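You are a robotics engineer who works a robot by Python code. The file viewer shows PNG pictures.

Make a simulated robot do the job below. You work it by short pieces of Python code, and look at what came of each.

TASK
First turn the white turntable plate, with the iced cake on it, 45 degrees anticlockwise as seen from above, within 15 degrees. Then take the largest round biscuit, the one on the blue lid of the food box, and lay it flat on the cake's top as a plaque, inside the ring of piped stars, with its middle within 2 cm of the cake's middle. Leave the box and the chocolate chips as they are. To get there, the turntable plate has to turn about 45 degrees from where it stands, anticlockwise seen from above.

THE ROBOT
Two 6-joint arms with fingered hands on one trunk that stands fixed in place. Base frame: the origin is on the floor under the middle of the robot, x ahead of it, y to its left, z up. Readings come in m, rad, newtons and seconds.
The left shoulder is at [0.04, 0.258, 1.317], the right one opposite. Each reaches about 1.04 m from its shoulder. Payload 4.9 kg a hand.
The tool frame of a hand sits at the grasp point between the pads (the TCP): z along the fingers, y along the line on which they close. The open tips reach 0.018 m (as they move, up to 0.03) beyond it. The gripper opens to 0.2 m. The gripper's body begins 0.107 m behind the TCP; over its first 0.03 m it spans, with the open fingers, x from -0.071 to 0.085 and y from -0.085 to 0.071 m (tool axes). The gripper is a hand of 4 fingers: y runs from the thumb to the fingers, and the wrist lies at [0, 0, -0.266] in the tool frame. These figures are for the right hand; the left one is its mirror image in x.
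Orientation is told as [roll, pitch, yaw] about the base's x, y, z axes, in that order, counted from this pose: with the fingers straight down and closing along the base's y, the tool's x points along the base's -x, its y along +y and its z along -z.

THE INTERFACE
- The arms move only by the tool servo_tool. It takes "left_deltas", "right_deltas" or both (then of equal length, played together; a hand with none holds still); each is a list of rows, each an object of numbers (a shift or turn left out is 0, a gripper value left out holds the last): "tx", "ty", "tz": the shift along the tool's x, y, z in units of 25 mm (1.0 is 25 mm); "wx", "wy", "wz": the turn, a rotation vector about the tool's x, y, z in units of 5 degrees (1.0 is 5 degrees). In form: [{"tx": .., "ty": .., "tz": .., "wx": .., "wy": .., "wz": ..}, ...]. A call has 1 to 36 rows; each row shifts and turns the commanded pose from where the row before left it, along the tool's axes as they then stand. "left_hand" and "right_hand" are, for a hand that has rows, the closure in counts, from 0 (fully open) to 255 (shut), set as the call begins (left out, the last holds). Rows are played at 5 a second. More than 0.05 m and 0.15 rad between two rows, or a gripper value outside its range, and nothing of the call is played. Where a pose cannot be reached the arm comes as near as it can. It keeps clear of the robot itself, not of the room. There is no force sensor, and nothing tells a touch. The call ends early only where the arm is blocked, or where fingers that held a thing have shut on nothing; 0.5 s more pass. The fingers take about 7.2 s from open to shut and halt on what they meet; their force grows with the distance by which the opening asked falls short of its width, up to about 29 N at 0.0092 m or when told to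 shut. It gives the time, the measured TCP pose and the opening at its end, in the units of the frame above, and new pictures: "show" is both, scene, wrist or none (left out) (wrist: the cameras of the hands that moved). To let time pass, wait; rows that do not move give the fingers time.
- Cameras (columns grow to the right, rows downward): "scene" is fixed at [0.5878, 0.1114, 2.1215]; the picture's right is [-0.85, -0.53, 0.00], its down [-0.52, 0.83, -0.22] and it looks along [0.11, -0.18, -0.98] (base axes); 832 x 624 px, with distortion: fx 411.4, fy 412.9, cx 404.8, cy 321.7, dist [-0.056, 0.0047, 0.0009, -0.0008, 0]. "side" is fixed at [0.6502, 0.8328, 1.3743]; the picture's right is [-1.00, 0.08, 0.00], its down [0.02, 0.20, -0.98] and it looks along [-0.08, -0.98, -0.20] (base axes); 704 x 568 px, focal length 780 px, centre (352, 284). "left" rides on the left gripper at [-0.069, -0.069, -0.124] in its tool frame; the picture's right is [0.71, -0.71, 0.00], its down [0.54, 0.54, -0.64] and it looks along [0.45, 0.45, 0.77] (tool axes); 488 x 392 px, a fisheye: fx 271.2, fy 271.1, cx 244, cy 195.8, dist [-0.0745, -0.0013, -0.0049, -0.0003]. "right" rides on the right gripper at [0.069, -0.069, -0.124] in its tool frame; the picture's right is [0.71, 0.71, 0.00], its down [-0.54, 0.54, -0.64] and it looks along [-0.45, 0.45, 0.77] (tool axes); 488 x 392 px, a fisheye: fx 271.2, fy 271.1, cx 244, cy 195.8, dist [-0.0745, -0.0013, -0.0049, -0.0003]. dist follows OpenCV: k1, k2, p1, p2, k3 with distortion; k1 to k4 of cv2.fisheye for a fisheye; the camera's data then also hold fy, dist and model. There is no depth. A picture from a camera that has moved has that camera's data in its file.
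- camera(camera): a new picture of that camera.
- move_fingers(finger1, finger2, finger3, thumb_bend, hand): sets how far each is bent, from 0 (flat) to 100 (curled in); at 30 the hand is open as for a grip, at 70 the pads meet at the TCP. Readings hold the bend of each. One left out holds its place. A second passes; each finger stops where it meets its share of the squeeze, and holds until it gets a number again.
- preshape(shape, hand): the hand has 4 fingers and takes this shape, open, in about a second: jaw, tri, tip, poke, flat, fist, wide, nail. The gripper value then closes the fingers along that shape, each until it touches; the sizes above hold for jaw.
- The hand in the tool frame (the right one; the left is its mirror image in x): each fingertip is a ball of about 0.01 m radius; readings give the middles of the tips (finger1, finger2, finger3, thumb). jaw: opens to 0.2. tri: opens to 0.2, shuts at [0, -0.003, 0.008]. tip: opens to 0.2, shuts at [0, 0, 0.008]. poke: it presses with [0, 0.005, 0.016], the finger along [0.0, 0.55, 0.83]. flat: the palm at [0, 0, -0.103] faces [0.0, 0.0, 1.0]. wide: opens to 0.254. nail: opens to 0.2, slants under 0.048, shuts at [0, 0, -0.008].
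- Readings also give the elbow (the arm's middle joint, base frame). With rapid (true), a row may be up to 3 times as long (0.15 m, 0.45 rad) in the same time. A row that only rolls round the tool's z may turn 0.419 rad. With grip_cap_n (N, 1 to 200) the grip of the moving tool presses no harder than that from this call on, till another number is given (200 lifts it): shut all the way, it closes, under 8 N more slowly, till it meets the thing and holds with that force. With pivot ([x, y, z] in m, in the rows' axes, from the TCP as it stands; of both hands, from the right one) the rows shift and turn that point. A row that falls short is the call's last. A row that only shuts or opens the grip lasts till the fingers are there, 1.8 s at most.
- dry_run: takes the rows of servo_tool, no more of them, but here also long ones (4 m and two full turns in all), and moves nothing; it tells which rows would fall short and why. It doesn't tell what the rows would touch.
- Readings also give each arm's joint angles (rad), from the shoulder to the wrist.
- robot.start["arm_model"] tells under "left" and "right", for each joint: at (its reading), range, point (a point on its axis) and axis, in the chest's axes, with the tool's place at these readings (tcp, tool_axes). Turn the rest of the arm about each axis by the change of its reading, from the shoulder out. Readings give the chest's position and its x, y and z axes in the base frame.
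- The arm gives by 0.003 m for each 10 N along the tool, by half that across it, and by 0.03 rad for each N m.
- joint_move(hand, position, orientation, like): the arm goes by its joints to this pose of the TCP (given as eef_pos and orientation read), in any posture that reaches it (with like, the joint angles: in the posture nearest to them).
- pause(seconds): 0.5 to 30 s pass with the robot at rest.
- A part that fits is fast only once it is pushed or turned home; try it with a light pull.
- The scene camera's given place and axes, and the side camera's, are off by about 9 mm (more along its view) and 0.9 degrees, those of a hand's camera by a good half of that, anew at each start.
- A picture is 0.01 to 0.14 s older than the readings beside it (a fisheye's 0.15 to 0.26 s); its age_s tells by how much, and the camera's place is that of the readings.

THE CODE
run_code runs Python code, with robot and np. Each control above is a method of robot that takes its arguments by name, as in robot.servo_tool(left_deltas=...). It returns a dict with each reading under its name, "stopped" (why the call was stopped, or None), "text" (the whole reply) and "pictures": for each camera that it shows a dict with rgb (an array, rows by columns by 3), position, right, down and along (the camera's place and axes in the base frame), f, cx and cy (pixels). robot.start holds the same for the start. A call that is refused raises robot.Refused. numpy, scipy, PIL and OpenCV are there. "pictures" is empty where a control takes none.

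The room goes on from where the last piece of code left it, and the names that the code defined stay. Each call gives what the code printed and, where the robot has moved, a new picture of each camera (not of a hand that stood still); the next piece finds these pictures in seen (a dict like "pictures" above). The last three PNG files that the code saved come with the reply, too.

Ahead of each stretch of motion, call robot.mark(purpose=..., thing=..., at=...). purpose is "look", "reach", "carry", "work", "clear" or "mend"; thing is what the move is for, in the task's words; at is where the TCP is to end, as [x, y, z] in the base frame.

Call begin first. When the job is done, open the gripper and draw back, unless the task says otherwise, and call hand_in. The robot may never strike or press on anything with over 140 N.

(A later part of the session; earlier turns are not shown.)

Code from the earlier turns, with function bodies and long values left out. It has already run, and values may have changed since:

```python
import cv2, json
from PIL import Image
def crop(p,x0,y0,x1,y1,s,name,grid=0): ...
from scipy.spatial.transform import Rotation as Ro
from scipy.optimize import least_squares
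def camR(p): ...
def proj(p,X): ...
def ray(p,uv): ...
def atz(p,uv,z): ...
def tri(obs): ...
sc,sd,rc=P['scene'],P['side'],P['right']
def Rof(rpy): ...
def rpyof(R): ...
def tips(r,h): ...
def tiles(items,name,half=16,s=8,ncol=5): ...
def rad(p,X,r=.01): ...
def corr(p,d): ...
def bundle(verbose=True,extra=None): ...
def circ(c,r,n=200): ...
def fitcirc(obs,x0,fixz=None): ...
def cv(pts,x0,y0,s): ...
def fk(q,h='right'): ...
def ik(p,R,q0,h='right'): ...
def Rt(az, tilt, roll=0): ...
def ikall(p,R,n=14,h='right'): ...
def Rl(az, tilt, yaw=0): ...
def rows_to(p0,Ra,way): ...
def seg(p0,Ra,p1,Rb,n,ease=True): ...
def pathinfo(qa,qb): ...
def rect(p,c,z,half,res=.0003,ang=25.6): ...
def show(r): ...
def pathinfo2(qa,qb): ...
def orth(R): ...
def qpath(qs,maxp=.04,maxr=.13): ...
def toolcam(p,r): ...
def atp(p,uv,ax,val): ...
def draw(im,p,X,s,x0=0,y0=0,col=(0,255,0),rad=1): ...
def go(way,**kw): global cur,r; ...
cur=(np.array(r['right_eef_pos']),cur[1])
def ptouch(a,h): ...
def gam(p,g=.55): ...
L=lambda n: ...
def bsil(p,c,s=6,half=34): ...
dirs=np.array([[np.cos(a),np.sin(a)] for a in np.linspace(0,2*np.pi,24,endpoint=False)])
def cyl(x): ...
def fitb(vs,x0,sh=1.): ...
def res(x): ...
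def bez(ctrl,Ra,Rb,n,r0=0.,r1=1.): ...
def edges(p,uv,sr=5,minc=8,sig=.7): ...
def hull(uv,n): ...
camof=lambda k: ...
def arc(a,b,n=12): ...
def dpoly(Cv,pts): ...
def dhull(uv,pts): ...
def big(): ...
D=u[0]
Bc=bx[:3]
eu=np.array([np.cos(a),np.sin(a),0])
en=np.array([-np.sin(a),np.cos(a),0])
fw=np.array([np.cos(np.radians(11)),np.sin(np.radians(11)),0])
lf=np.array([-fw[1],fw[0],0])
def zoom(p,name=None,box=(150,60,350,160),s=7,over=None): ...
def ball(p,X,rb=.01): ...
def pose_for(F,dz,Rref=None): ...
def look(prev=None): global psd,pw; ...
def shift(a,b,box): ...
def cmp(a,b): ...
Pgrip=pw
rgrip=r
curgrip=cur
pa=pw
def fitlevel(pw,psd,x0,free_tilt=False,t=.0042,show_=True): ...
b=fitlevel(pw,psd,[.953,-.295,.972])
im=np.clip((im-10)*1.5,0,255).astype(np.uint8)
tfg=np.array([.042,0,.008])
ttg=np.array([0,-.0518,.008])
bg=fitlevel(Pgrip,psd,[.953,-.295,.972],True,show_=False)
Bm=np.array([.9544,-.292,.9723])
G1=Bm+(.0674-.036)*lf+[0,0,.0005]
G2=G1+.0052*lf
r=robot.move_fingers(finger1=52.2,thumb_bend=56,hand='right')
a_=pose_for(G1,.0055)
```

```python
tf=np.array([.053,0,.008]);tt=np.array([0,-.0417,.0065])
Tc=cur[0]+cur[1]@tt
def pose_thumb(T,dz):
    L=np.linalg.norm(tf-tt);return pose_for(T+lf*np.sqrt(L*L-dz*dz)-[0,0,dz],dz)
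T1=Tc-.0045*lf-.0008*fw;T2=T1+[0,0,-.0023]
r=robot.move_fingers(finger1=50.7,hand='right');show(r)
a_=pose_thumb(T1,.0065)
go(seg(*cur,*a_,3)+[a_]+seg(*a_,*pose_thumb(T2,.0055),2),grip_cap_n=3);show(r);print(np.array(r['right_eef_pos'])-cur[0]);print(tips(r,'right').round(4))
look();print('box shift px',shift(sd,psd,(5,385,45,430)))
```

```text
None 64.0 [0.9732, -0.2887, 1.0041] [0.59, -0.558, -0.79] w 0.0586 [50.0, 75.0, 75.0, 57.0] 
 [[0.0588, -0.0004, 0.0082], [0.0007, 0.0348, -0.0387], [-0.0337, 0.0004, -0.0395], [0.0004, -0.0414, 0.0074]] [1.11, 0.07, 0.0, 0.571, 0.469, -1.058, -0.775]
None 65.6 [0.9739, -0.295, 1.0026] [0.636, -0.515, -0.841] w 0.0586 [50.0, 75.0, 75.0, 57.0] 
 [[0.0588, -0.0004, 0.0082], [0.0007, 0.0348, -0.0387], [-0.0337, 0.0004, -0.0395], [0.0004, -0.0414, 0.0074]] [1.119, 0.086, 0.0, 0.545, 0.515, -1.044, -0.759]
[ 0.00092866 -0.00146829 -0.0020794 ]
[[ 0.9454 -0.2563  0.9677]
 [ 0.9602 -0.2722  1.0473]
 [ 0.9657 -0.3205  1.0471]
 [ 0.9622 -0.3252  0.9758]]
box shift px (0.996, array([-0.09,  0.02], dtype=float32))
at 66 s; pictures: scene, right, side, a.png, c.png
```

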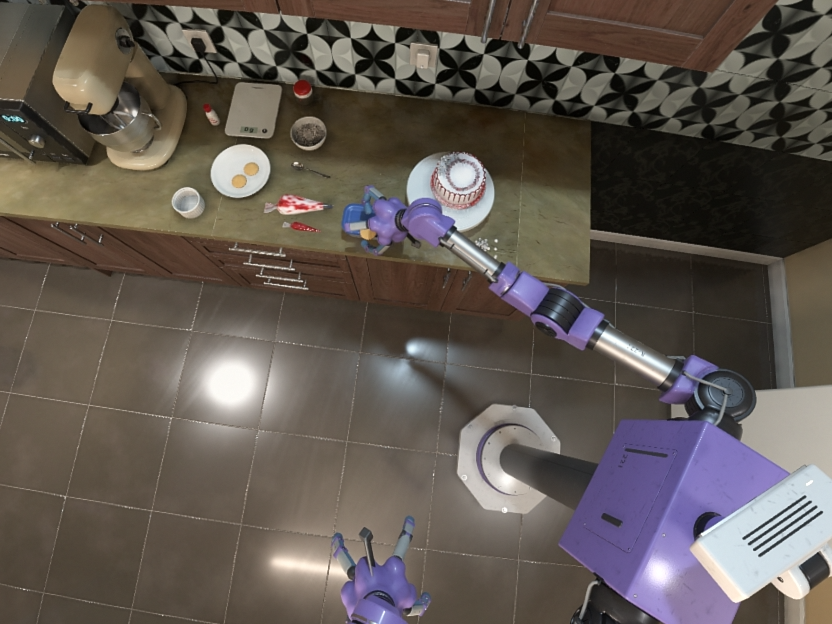

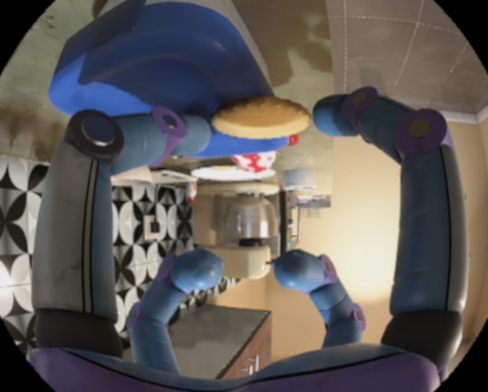

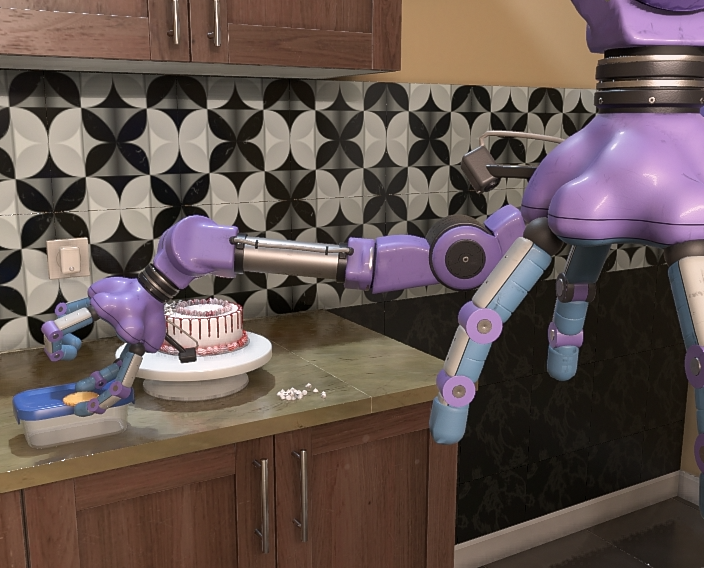

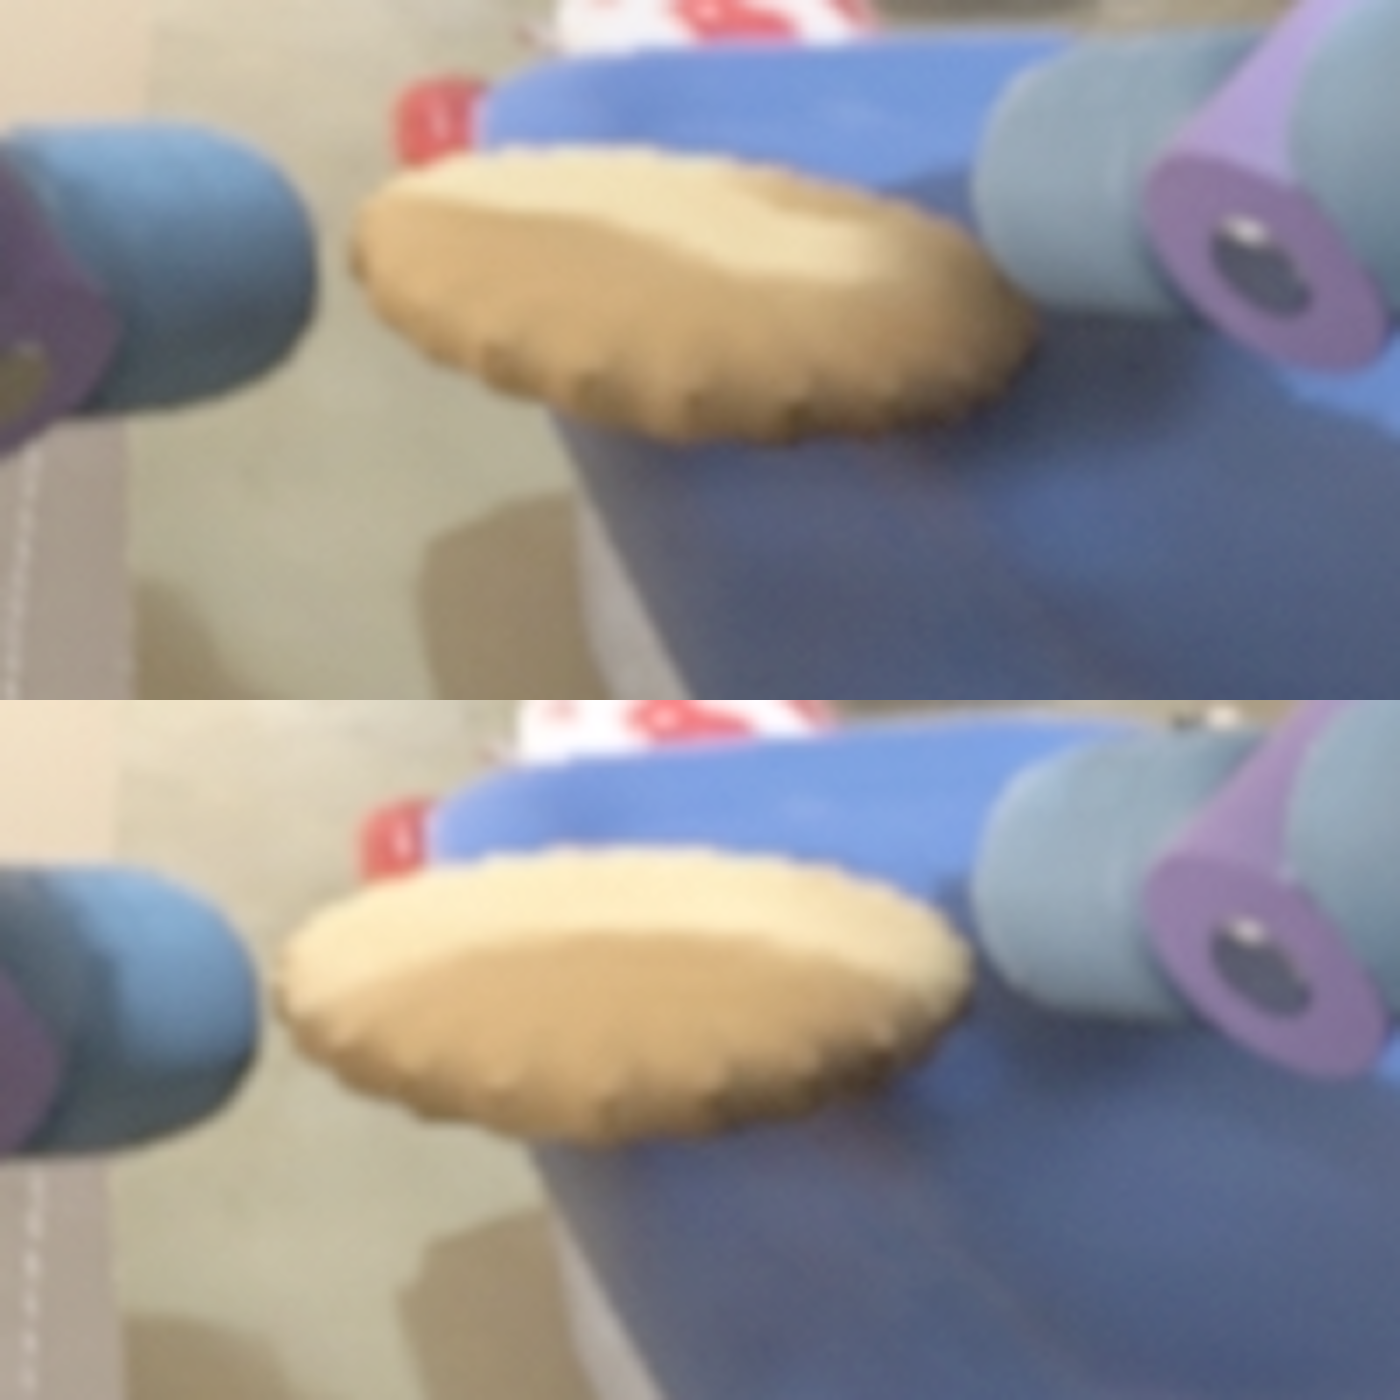

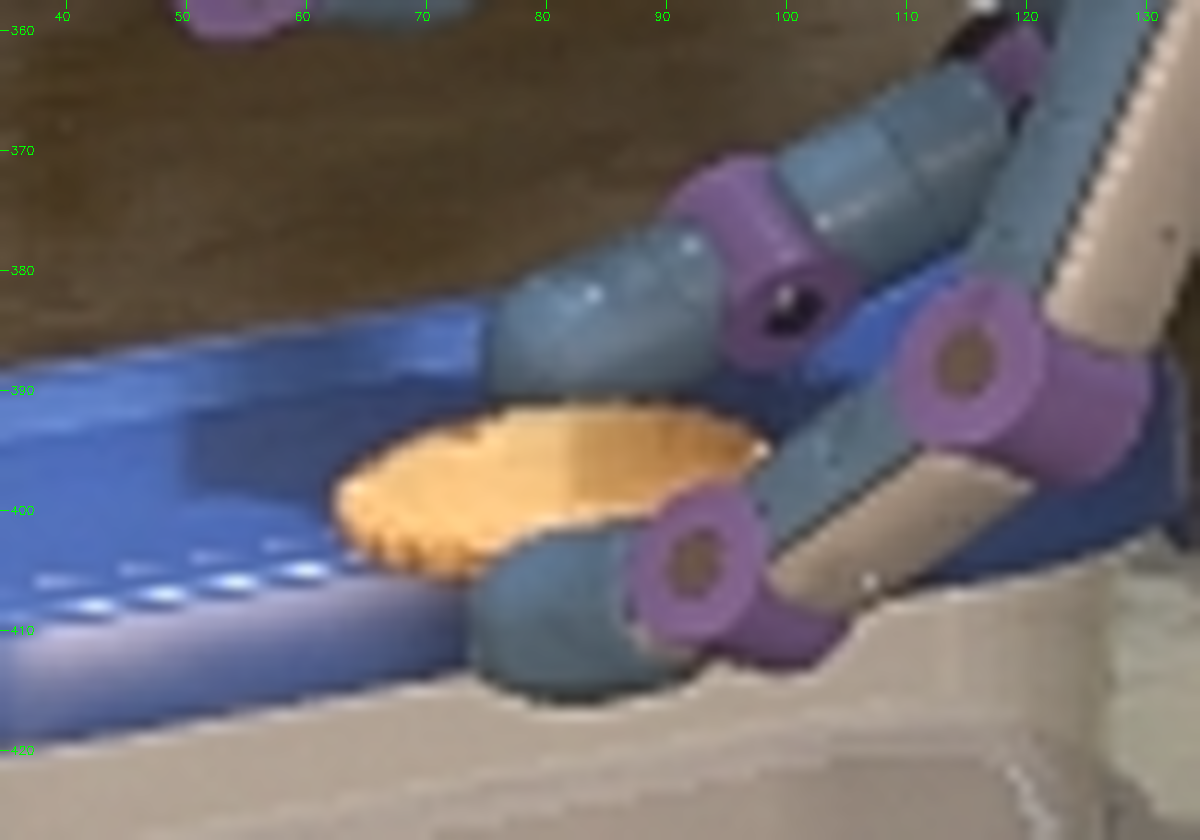

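```python
T3=T2+[0,0,-.0003];hist=[pw]
r=robot.move_fingers(finger1=57,hand='right');show(r);look();hist.append(pw)
go([cur]+seg(*cur,*pose_thumb(T3,.0085),4,ease=False));show(r);print(np.array(r['right_eef_pos'])-cur[0]);look();hist.append(pw)
def strip(h): Image.fromarray(np.vstack([zoom(p,box=(150,85,350,155)) for p in h])).save('a.png')
strip(hist)
```

```text
None 66.9 [0.9739, -0.295, 1.0029] [0.636, -0.516, -0.841] w 0.0566 [51.0, 75.0, 75.0, 57.0] 
 [[0.0582, 0.0001, 0.008], [0.0007, 0.0348, -0.0387], [-0.0337, 0.0004, -0.0395], [0.0004, -0.0414, 0.0074]] [1.119, 0.086, 0.0, 0.546, 0.515, -1.044, -0.757]
None 68.4 [0.9745, -0.2937, 1.0032] [0.614, -0.551, -0.828] w 0.0543 [52.0, 75.0, 75.0, 57.0] 
 [[0.0555, 0.0004, 0.0082], [0.0007, 0.0348, -0.0387], [-0.0337, 0.0004, -0.0395], [0.0004, -0.0414, 0.0074]] [1.1, 0.075, 0.0, 0.579, 0.468, -1.045, -0.75]
[ 0.00178819 -0.00127879  0.00006606]
at 68 s; pictures: scene, right, side, c.png, a.png
```

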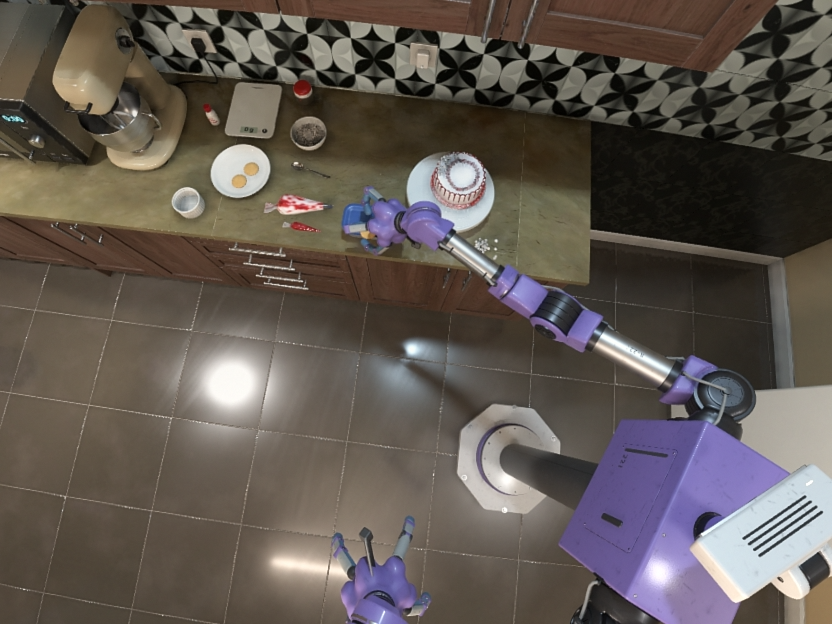

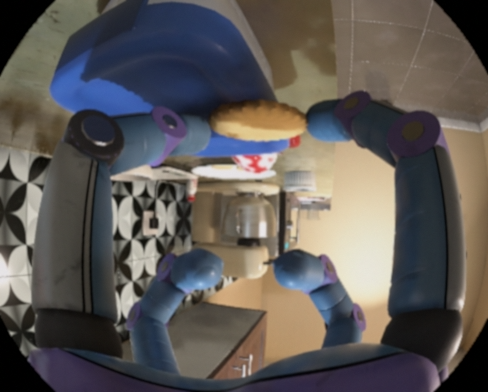

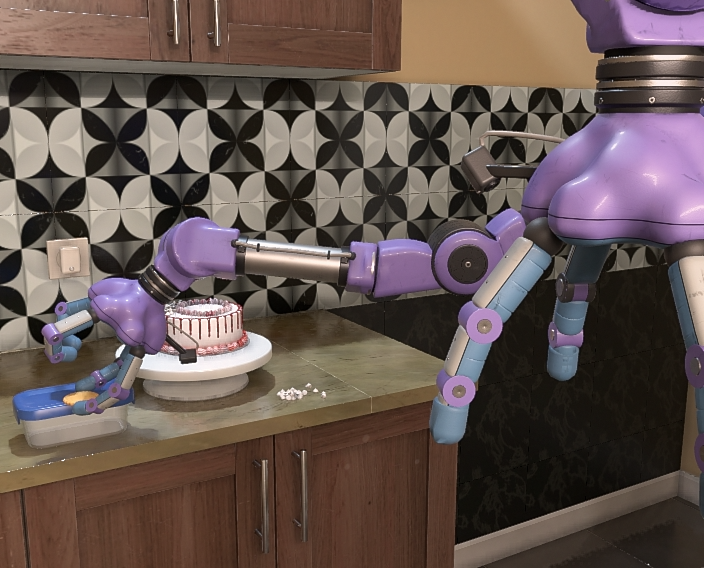

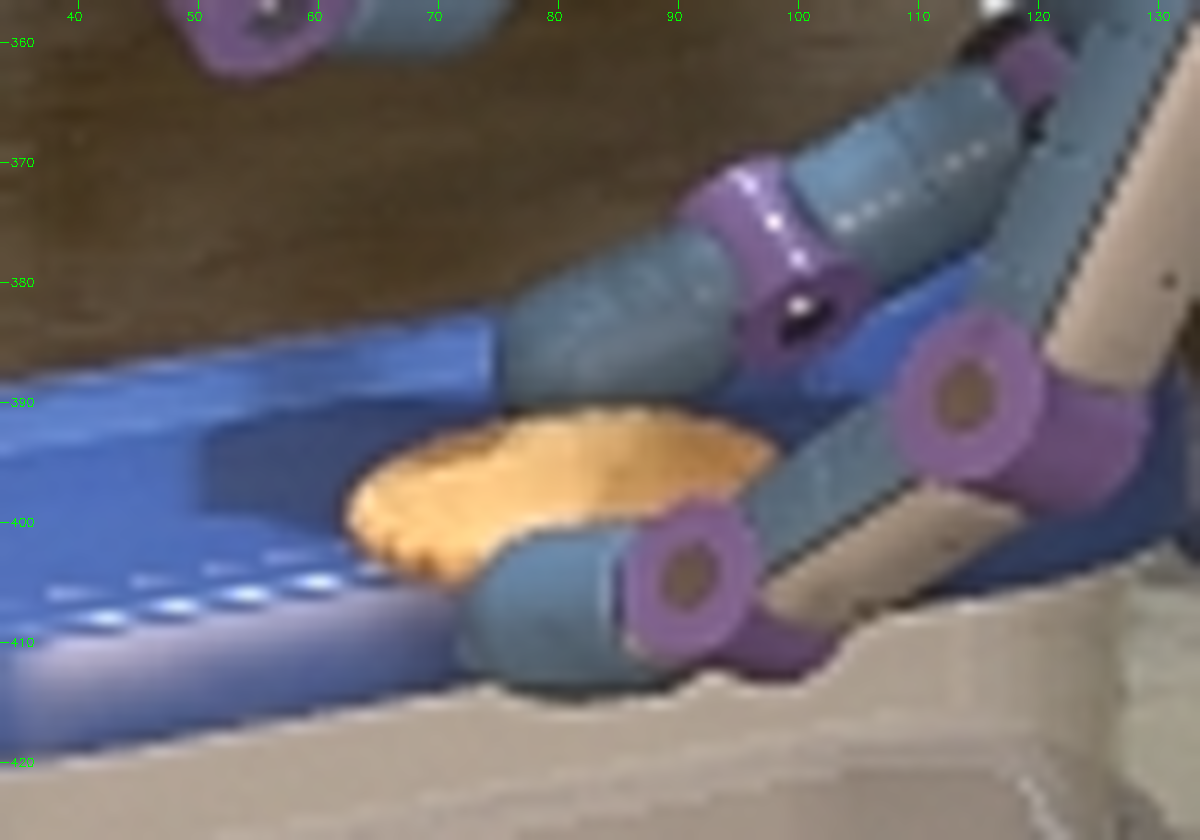

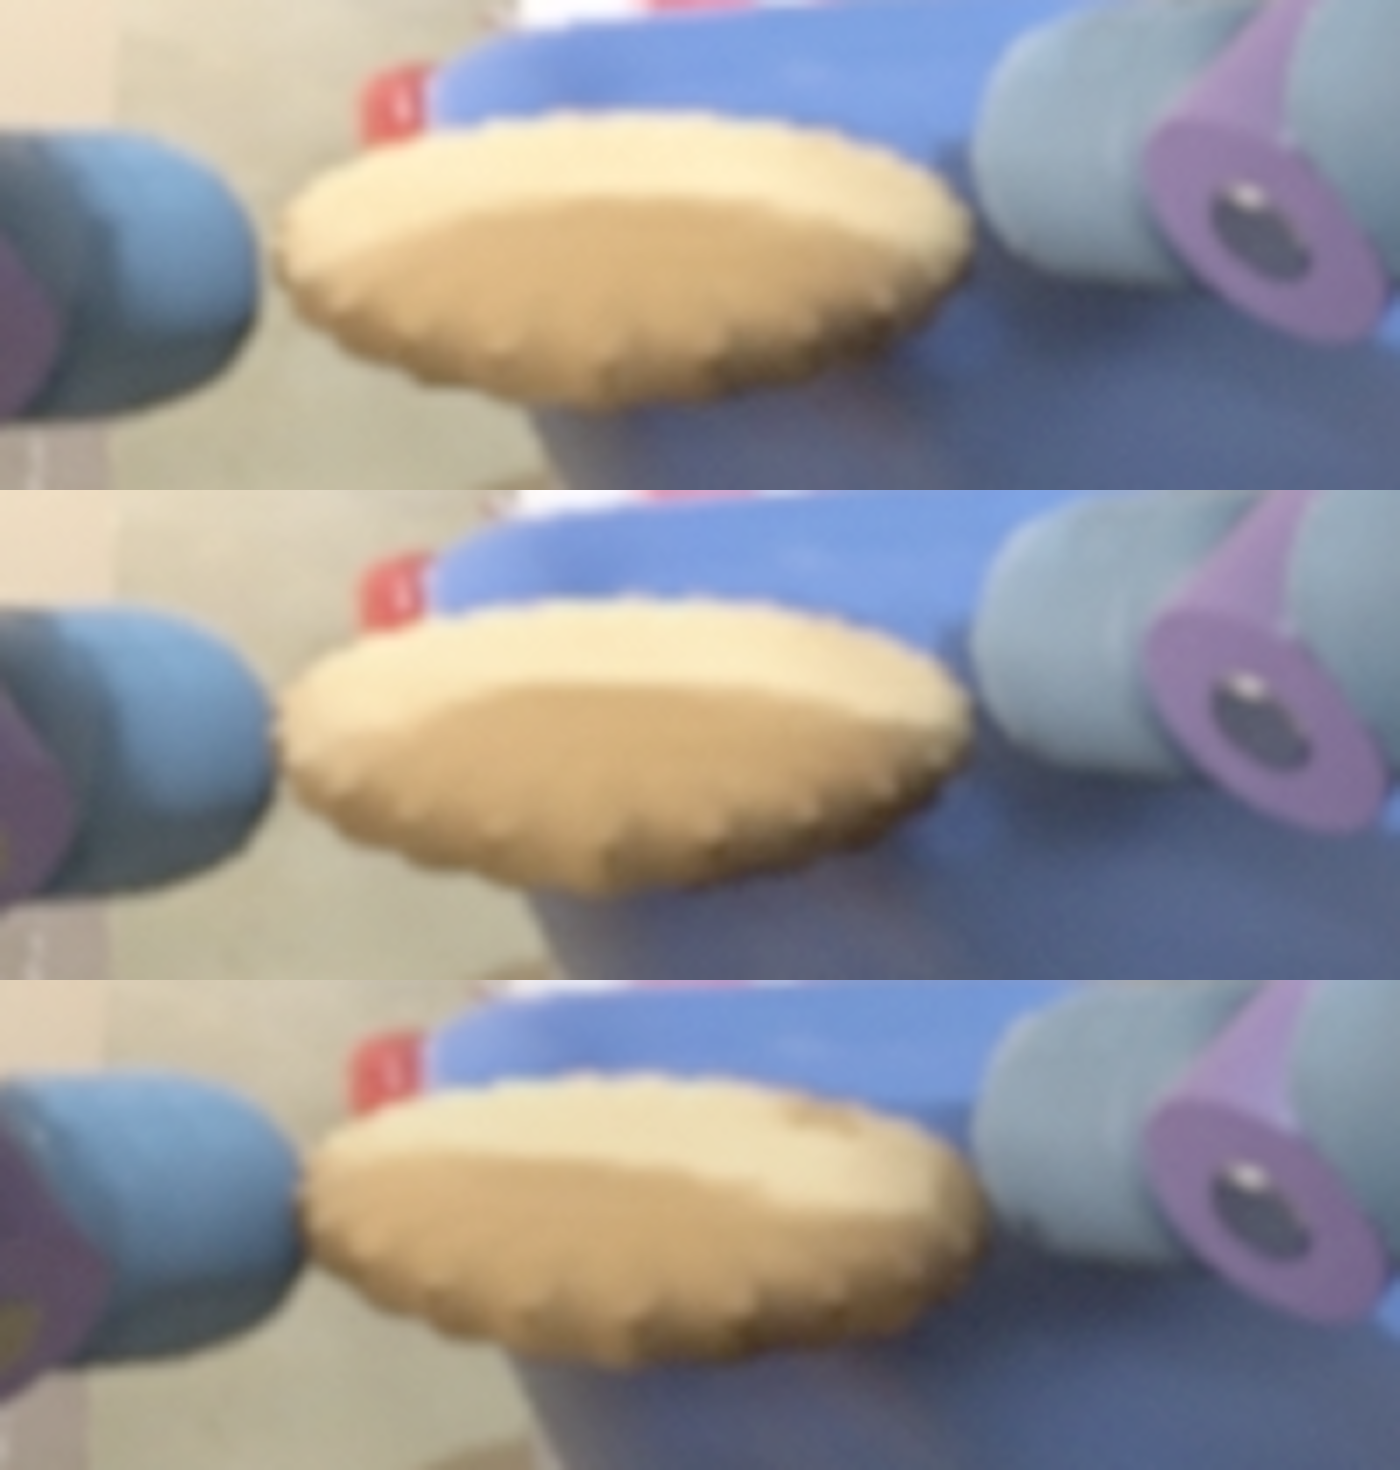

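```python
hist=[pw]
def cmp(a,b):
    o=[]
    for n,bb in [('bisc far edge',(228,132,280,148)),('bisc near',(228,92,285,112)),('thumb tip top',(178,145,205,160)),('thumb dip',(150,140,175,165)),('finger dip',(335,88,372,112))]:
        try: o.append((n,shift(a,b,bb)[1].tolist()))
        except Exception: o.append((n,None))
    print([(n,None if v is None else np.round(v,2).tolist()) for n,v in o])
for i in range(2):
    pa=pw;r=robot.pause(seconds=.8);print(r['clock'],r['right_fingertips'][0],r['right_fingertips'][3],r['right_gripper_width']);look();cmp(pa,pw);hist.append(pw)
strip(hist)
```

```text
69.3 [0.0535, -0.0002, 0.0081] [0.0004, -0.0414, 0.0074] 0.0529
[('bisc far edge', [-0.62, 0.48]), ('bisc near', [-0.99, 0.15]), ('thumb tip top', None), ('thumb dip', [-0.48, 0.59]), ('finger dip', [-2.52, 1.59])]
70.1 [0.0509, -0.0001, 0.0082] [0.0005, -0.0438, 0.0062] 0.0523
[('bisc far edge', [1.12, 0.33]), ('bisc near', [-0.24, 0.69]), ('thumb tip top', None), ('thumb dip', [-2.4, 1.51]), ('finger dip', [-2.34, 1.49])]
at 70 s; pictures: scene, side, c.png, a.png
```

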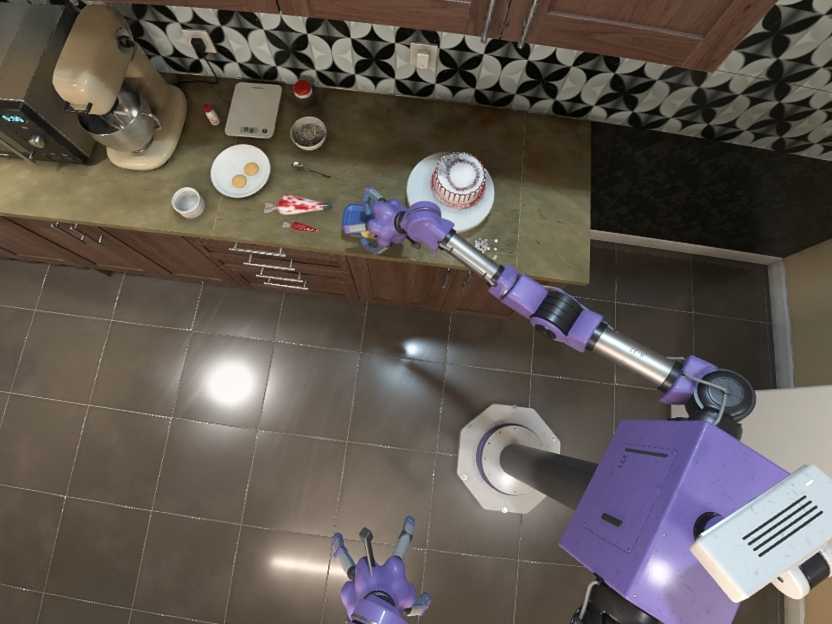

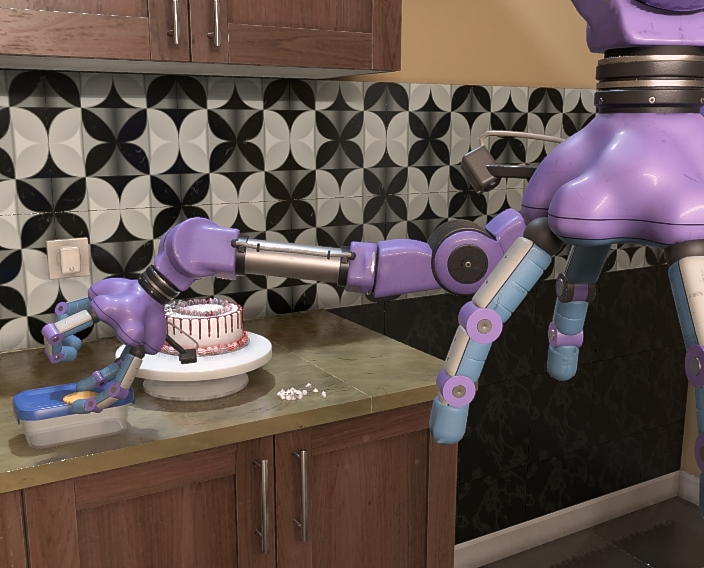

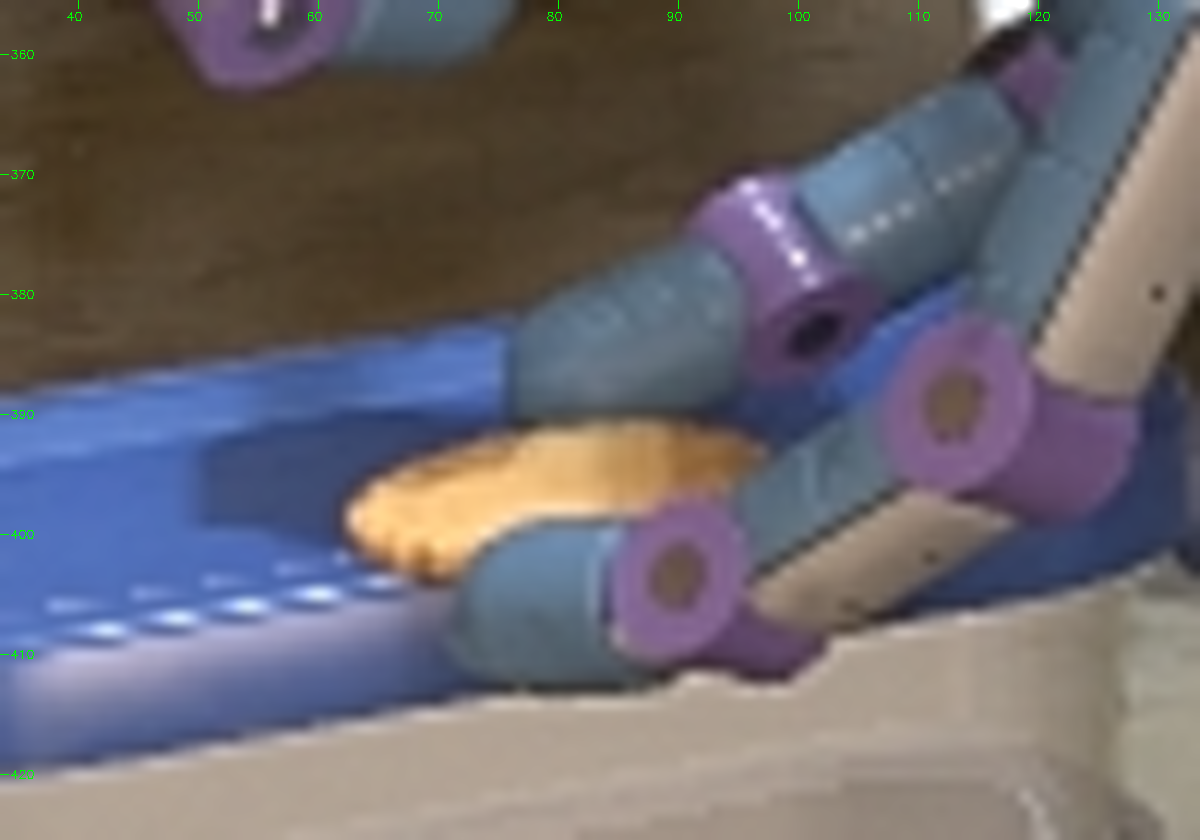

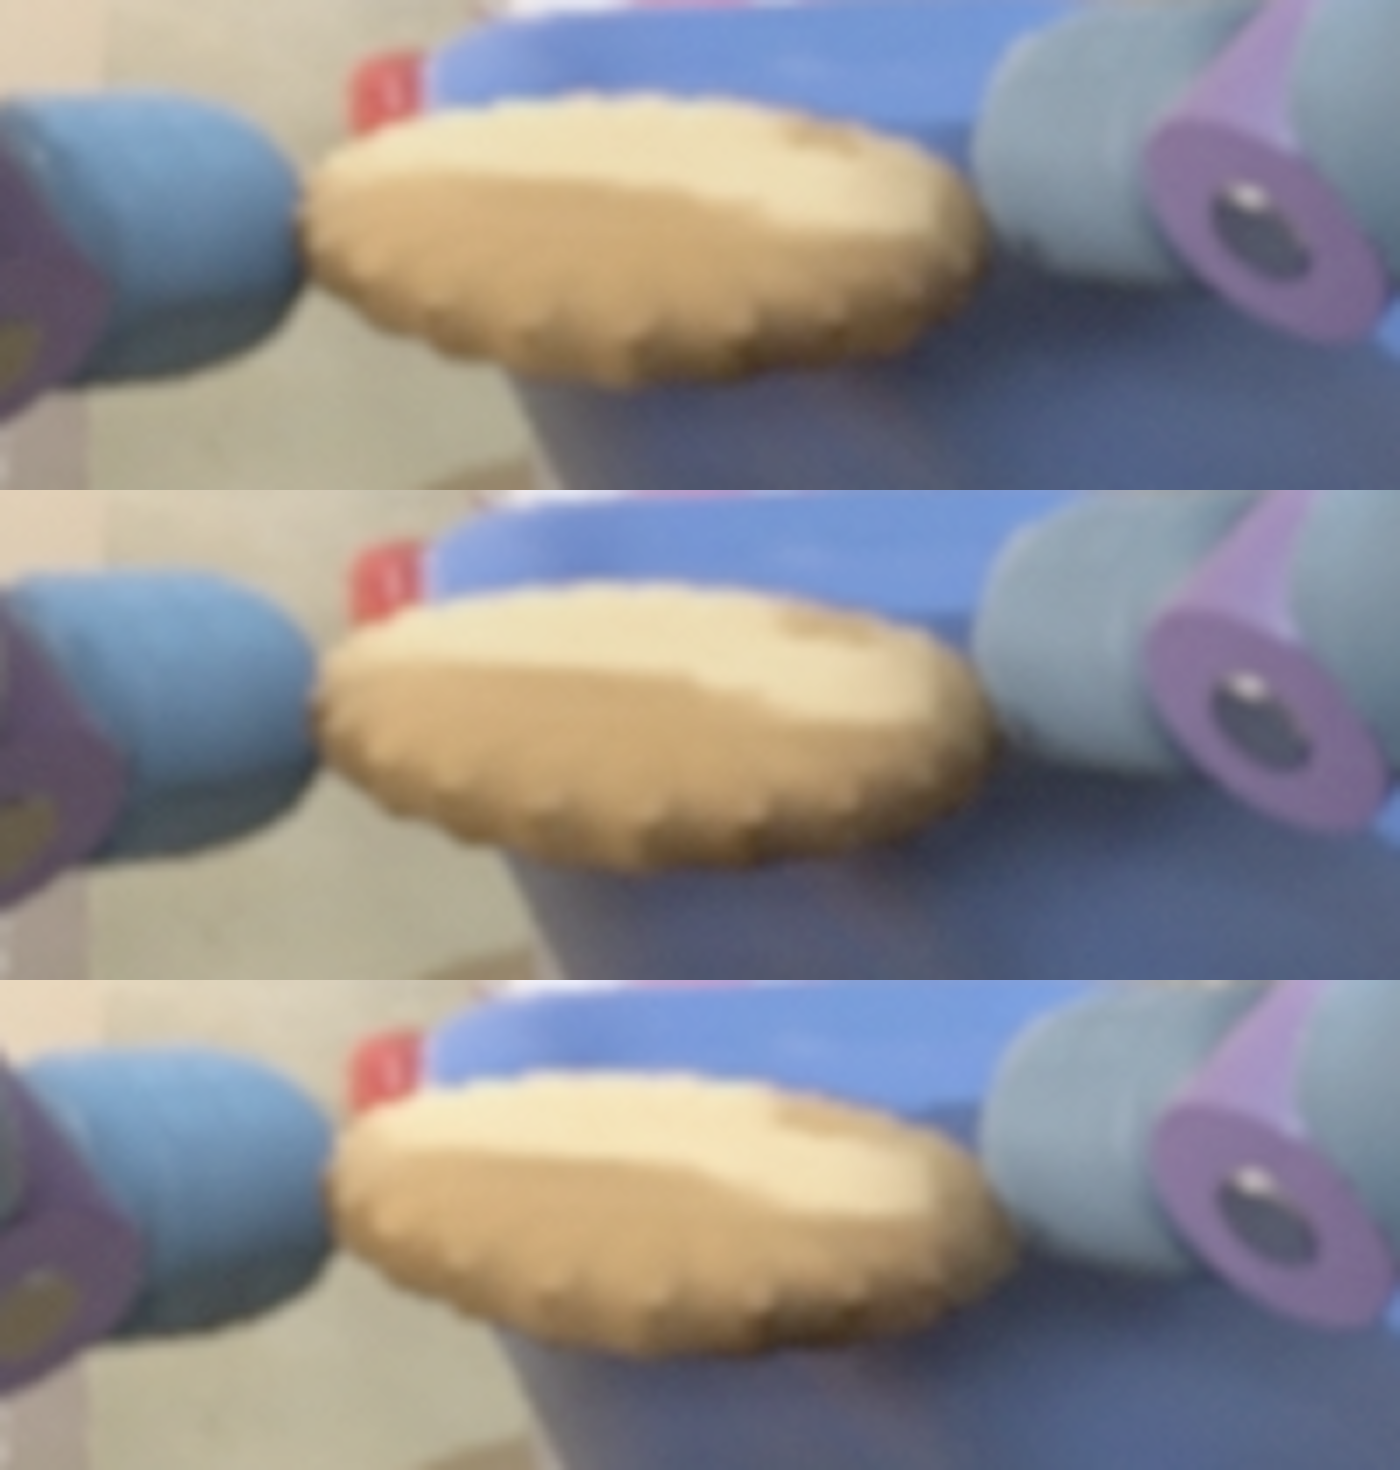

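```python
hist=[pw];curgrip=cur;rgrip=r
robot.mark(purpose='carry',thing='largest round biscuit',at=[.82,-.575,1.08])
go(seg(*cur,cur[0]+[0,0,.005],cur[1],3));print(r['clock'],r['right_fingertips'][0],r['right_fingertips'][3],r['right_gripper_width']);look();hist.append(pw)
strip(hist)
```

```text
71.2 [0.0469, 0.0004, 0.0083] [0.0002, -0.0417, 0.0053] 0.0478
at 71 s; pictures: scene, right, side, c.png, a.png
```

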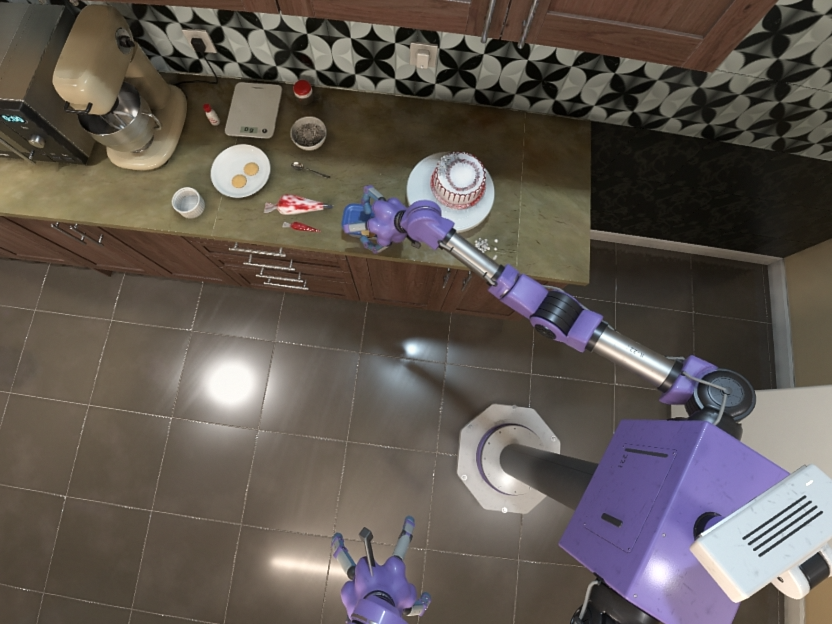

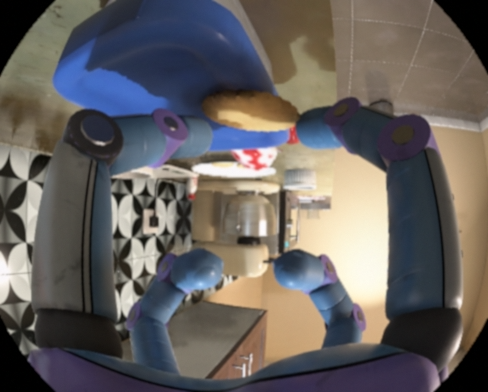

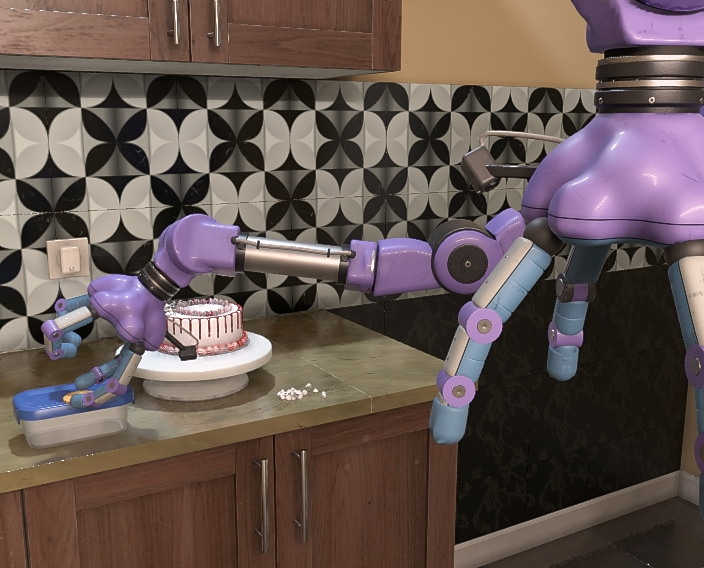

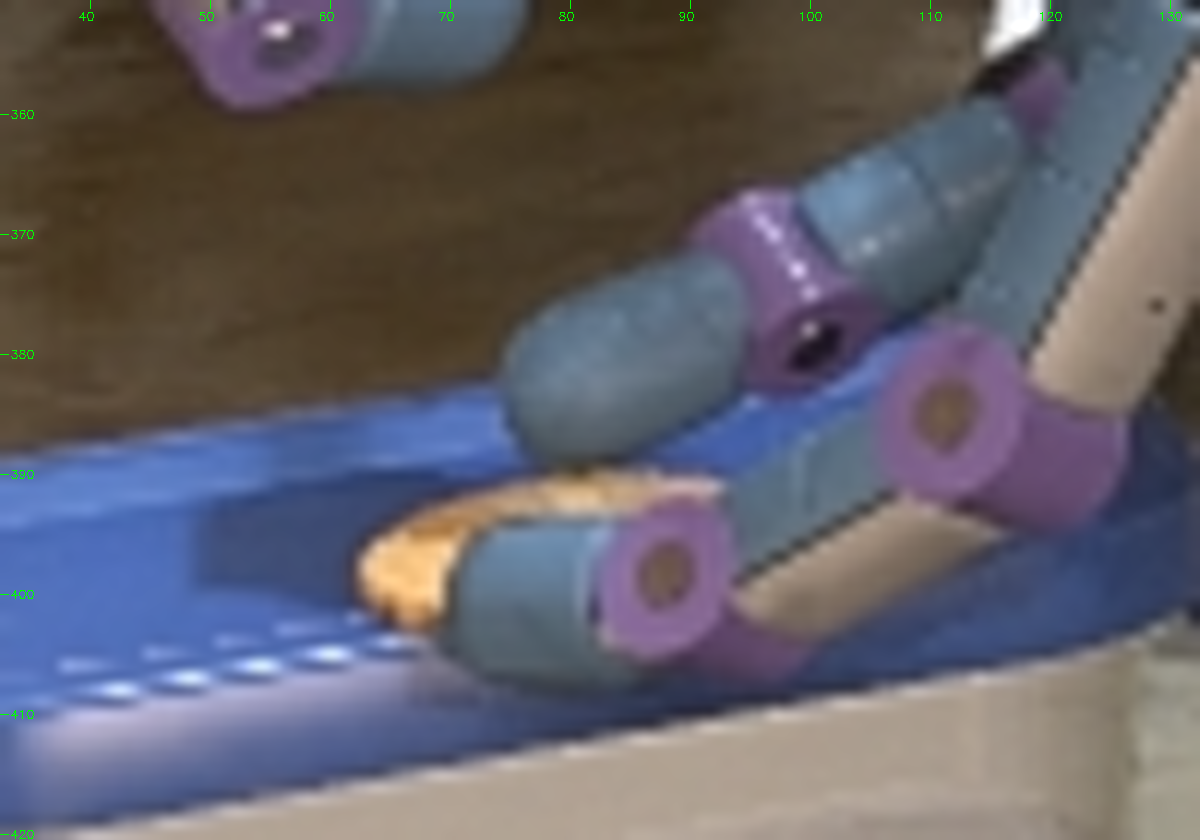

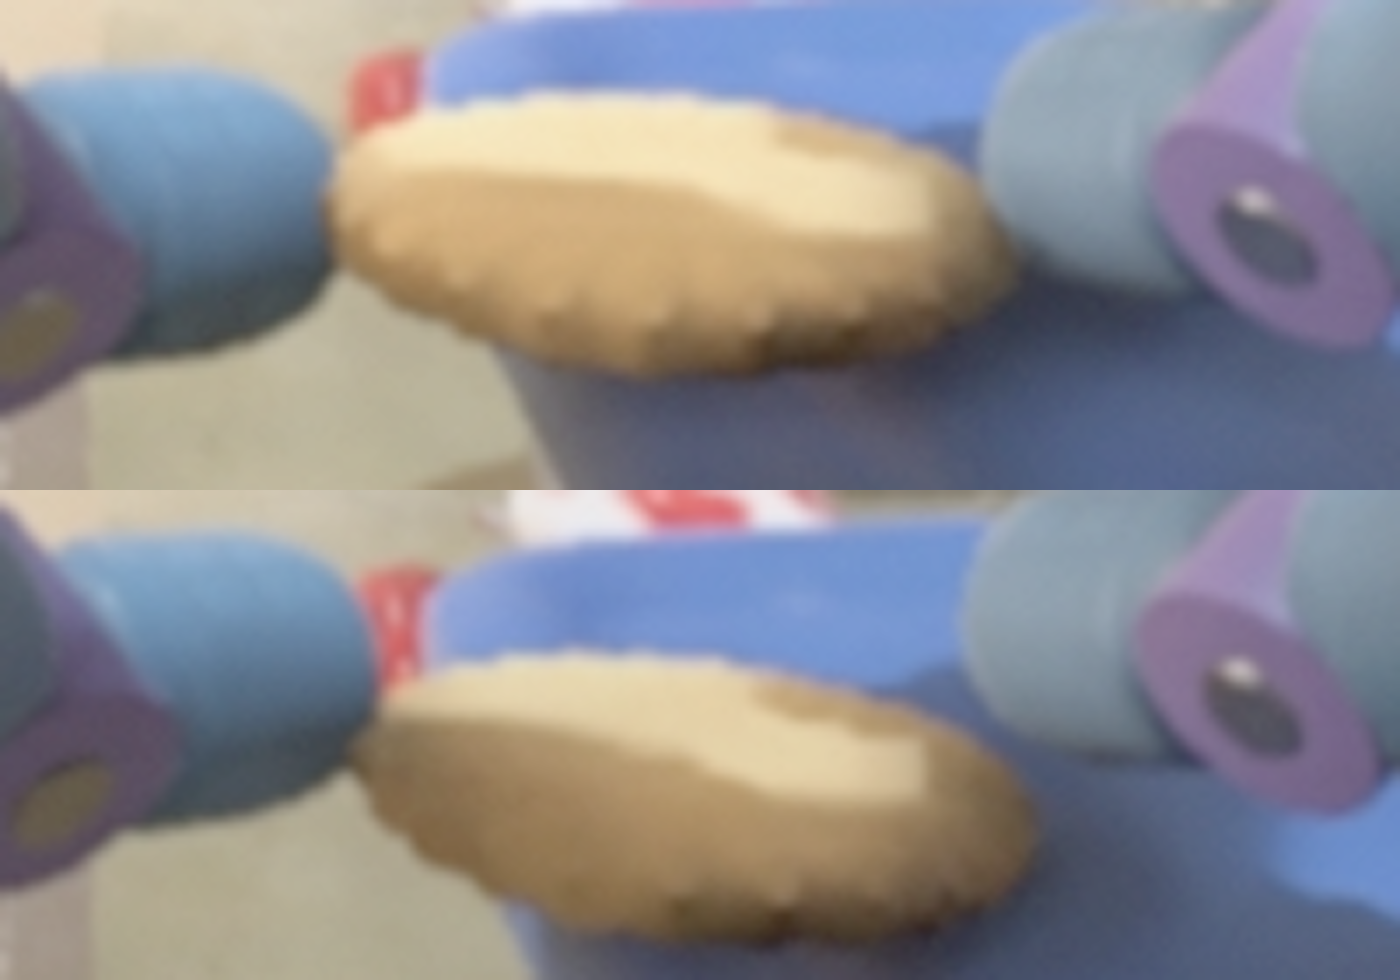

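```python
T4=T2-.004*lf+[0,0,.0008];T5=T2+.0048*lf+[0,0,.0008]
robot.mark(purpose='mend',thing='largest round biscuit',at=pose_thumb(T5,.0085)[0].tolist())
r=robot.move_fingers(finger1=47,hand='right')
go([cur]*5,grip_cap_n=200);show(r)
a_=pose_thumb(T4,.0085);b_=pose_thumb(T5,.0085)
go(bez([cur[0],a_[0]+[0,0,.004],a_[0]],cur[1],a_[1],4)+seg(*a_,*b_,5));show(r);print(np.array(r['right_eef_pos'])-cur[0]);print(tips(r,'right').round(4))
look();print('box shift px',shift(sd,psd,(5,385,45,430)))
```

```text
None 73.9 [0.9737, -0.2934, 1.0081] [0.614, -0.551, -0.828] w 0.0641 [47.0, 75.0, 75.0, 56.0] 
 [[0.067, 0.0002, 0.0069], [0.0007, 0.0348, -0.0387], [-0.0337, 0.0004, -0.0395], [-0.0008, -0.0434, 0.0071]] [1.101, 0.075, 0.0, 0.59, 0.471, -1.059, -0.744]
None 76.2 [0.9721, -0.2888, 1.0044] [0.613, -0.549, -0.83] w 0.0655 [47.0, 75.0, 75.0, 56.0] 
 [[0.067, 0.0002, 0.0069], [0.0007, 0.0348, -0.0387], [-0.0337, 0.0004, -0.0395], [-0.0002, -0.045, 0.008]] [1.091, 0.07, 0.0, 0.599, 0.464, -1.056, -0.738]
[ 0.00030407 -0.0010906   0.00016606]
[[ 0.9385 -0.246   0.9647]
 [ 0.9581 -0.2643  1.0481]
 [ 0.9635 -0.3126  1.0497]
 [ 0.9599 -0.3231  0.9768]]
box shift px (0.996, array([-0.08,  0.03], dtype=float32))
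at 76 s; pictures: scene, right, side, a.png, c.png
```

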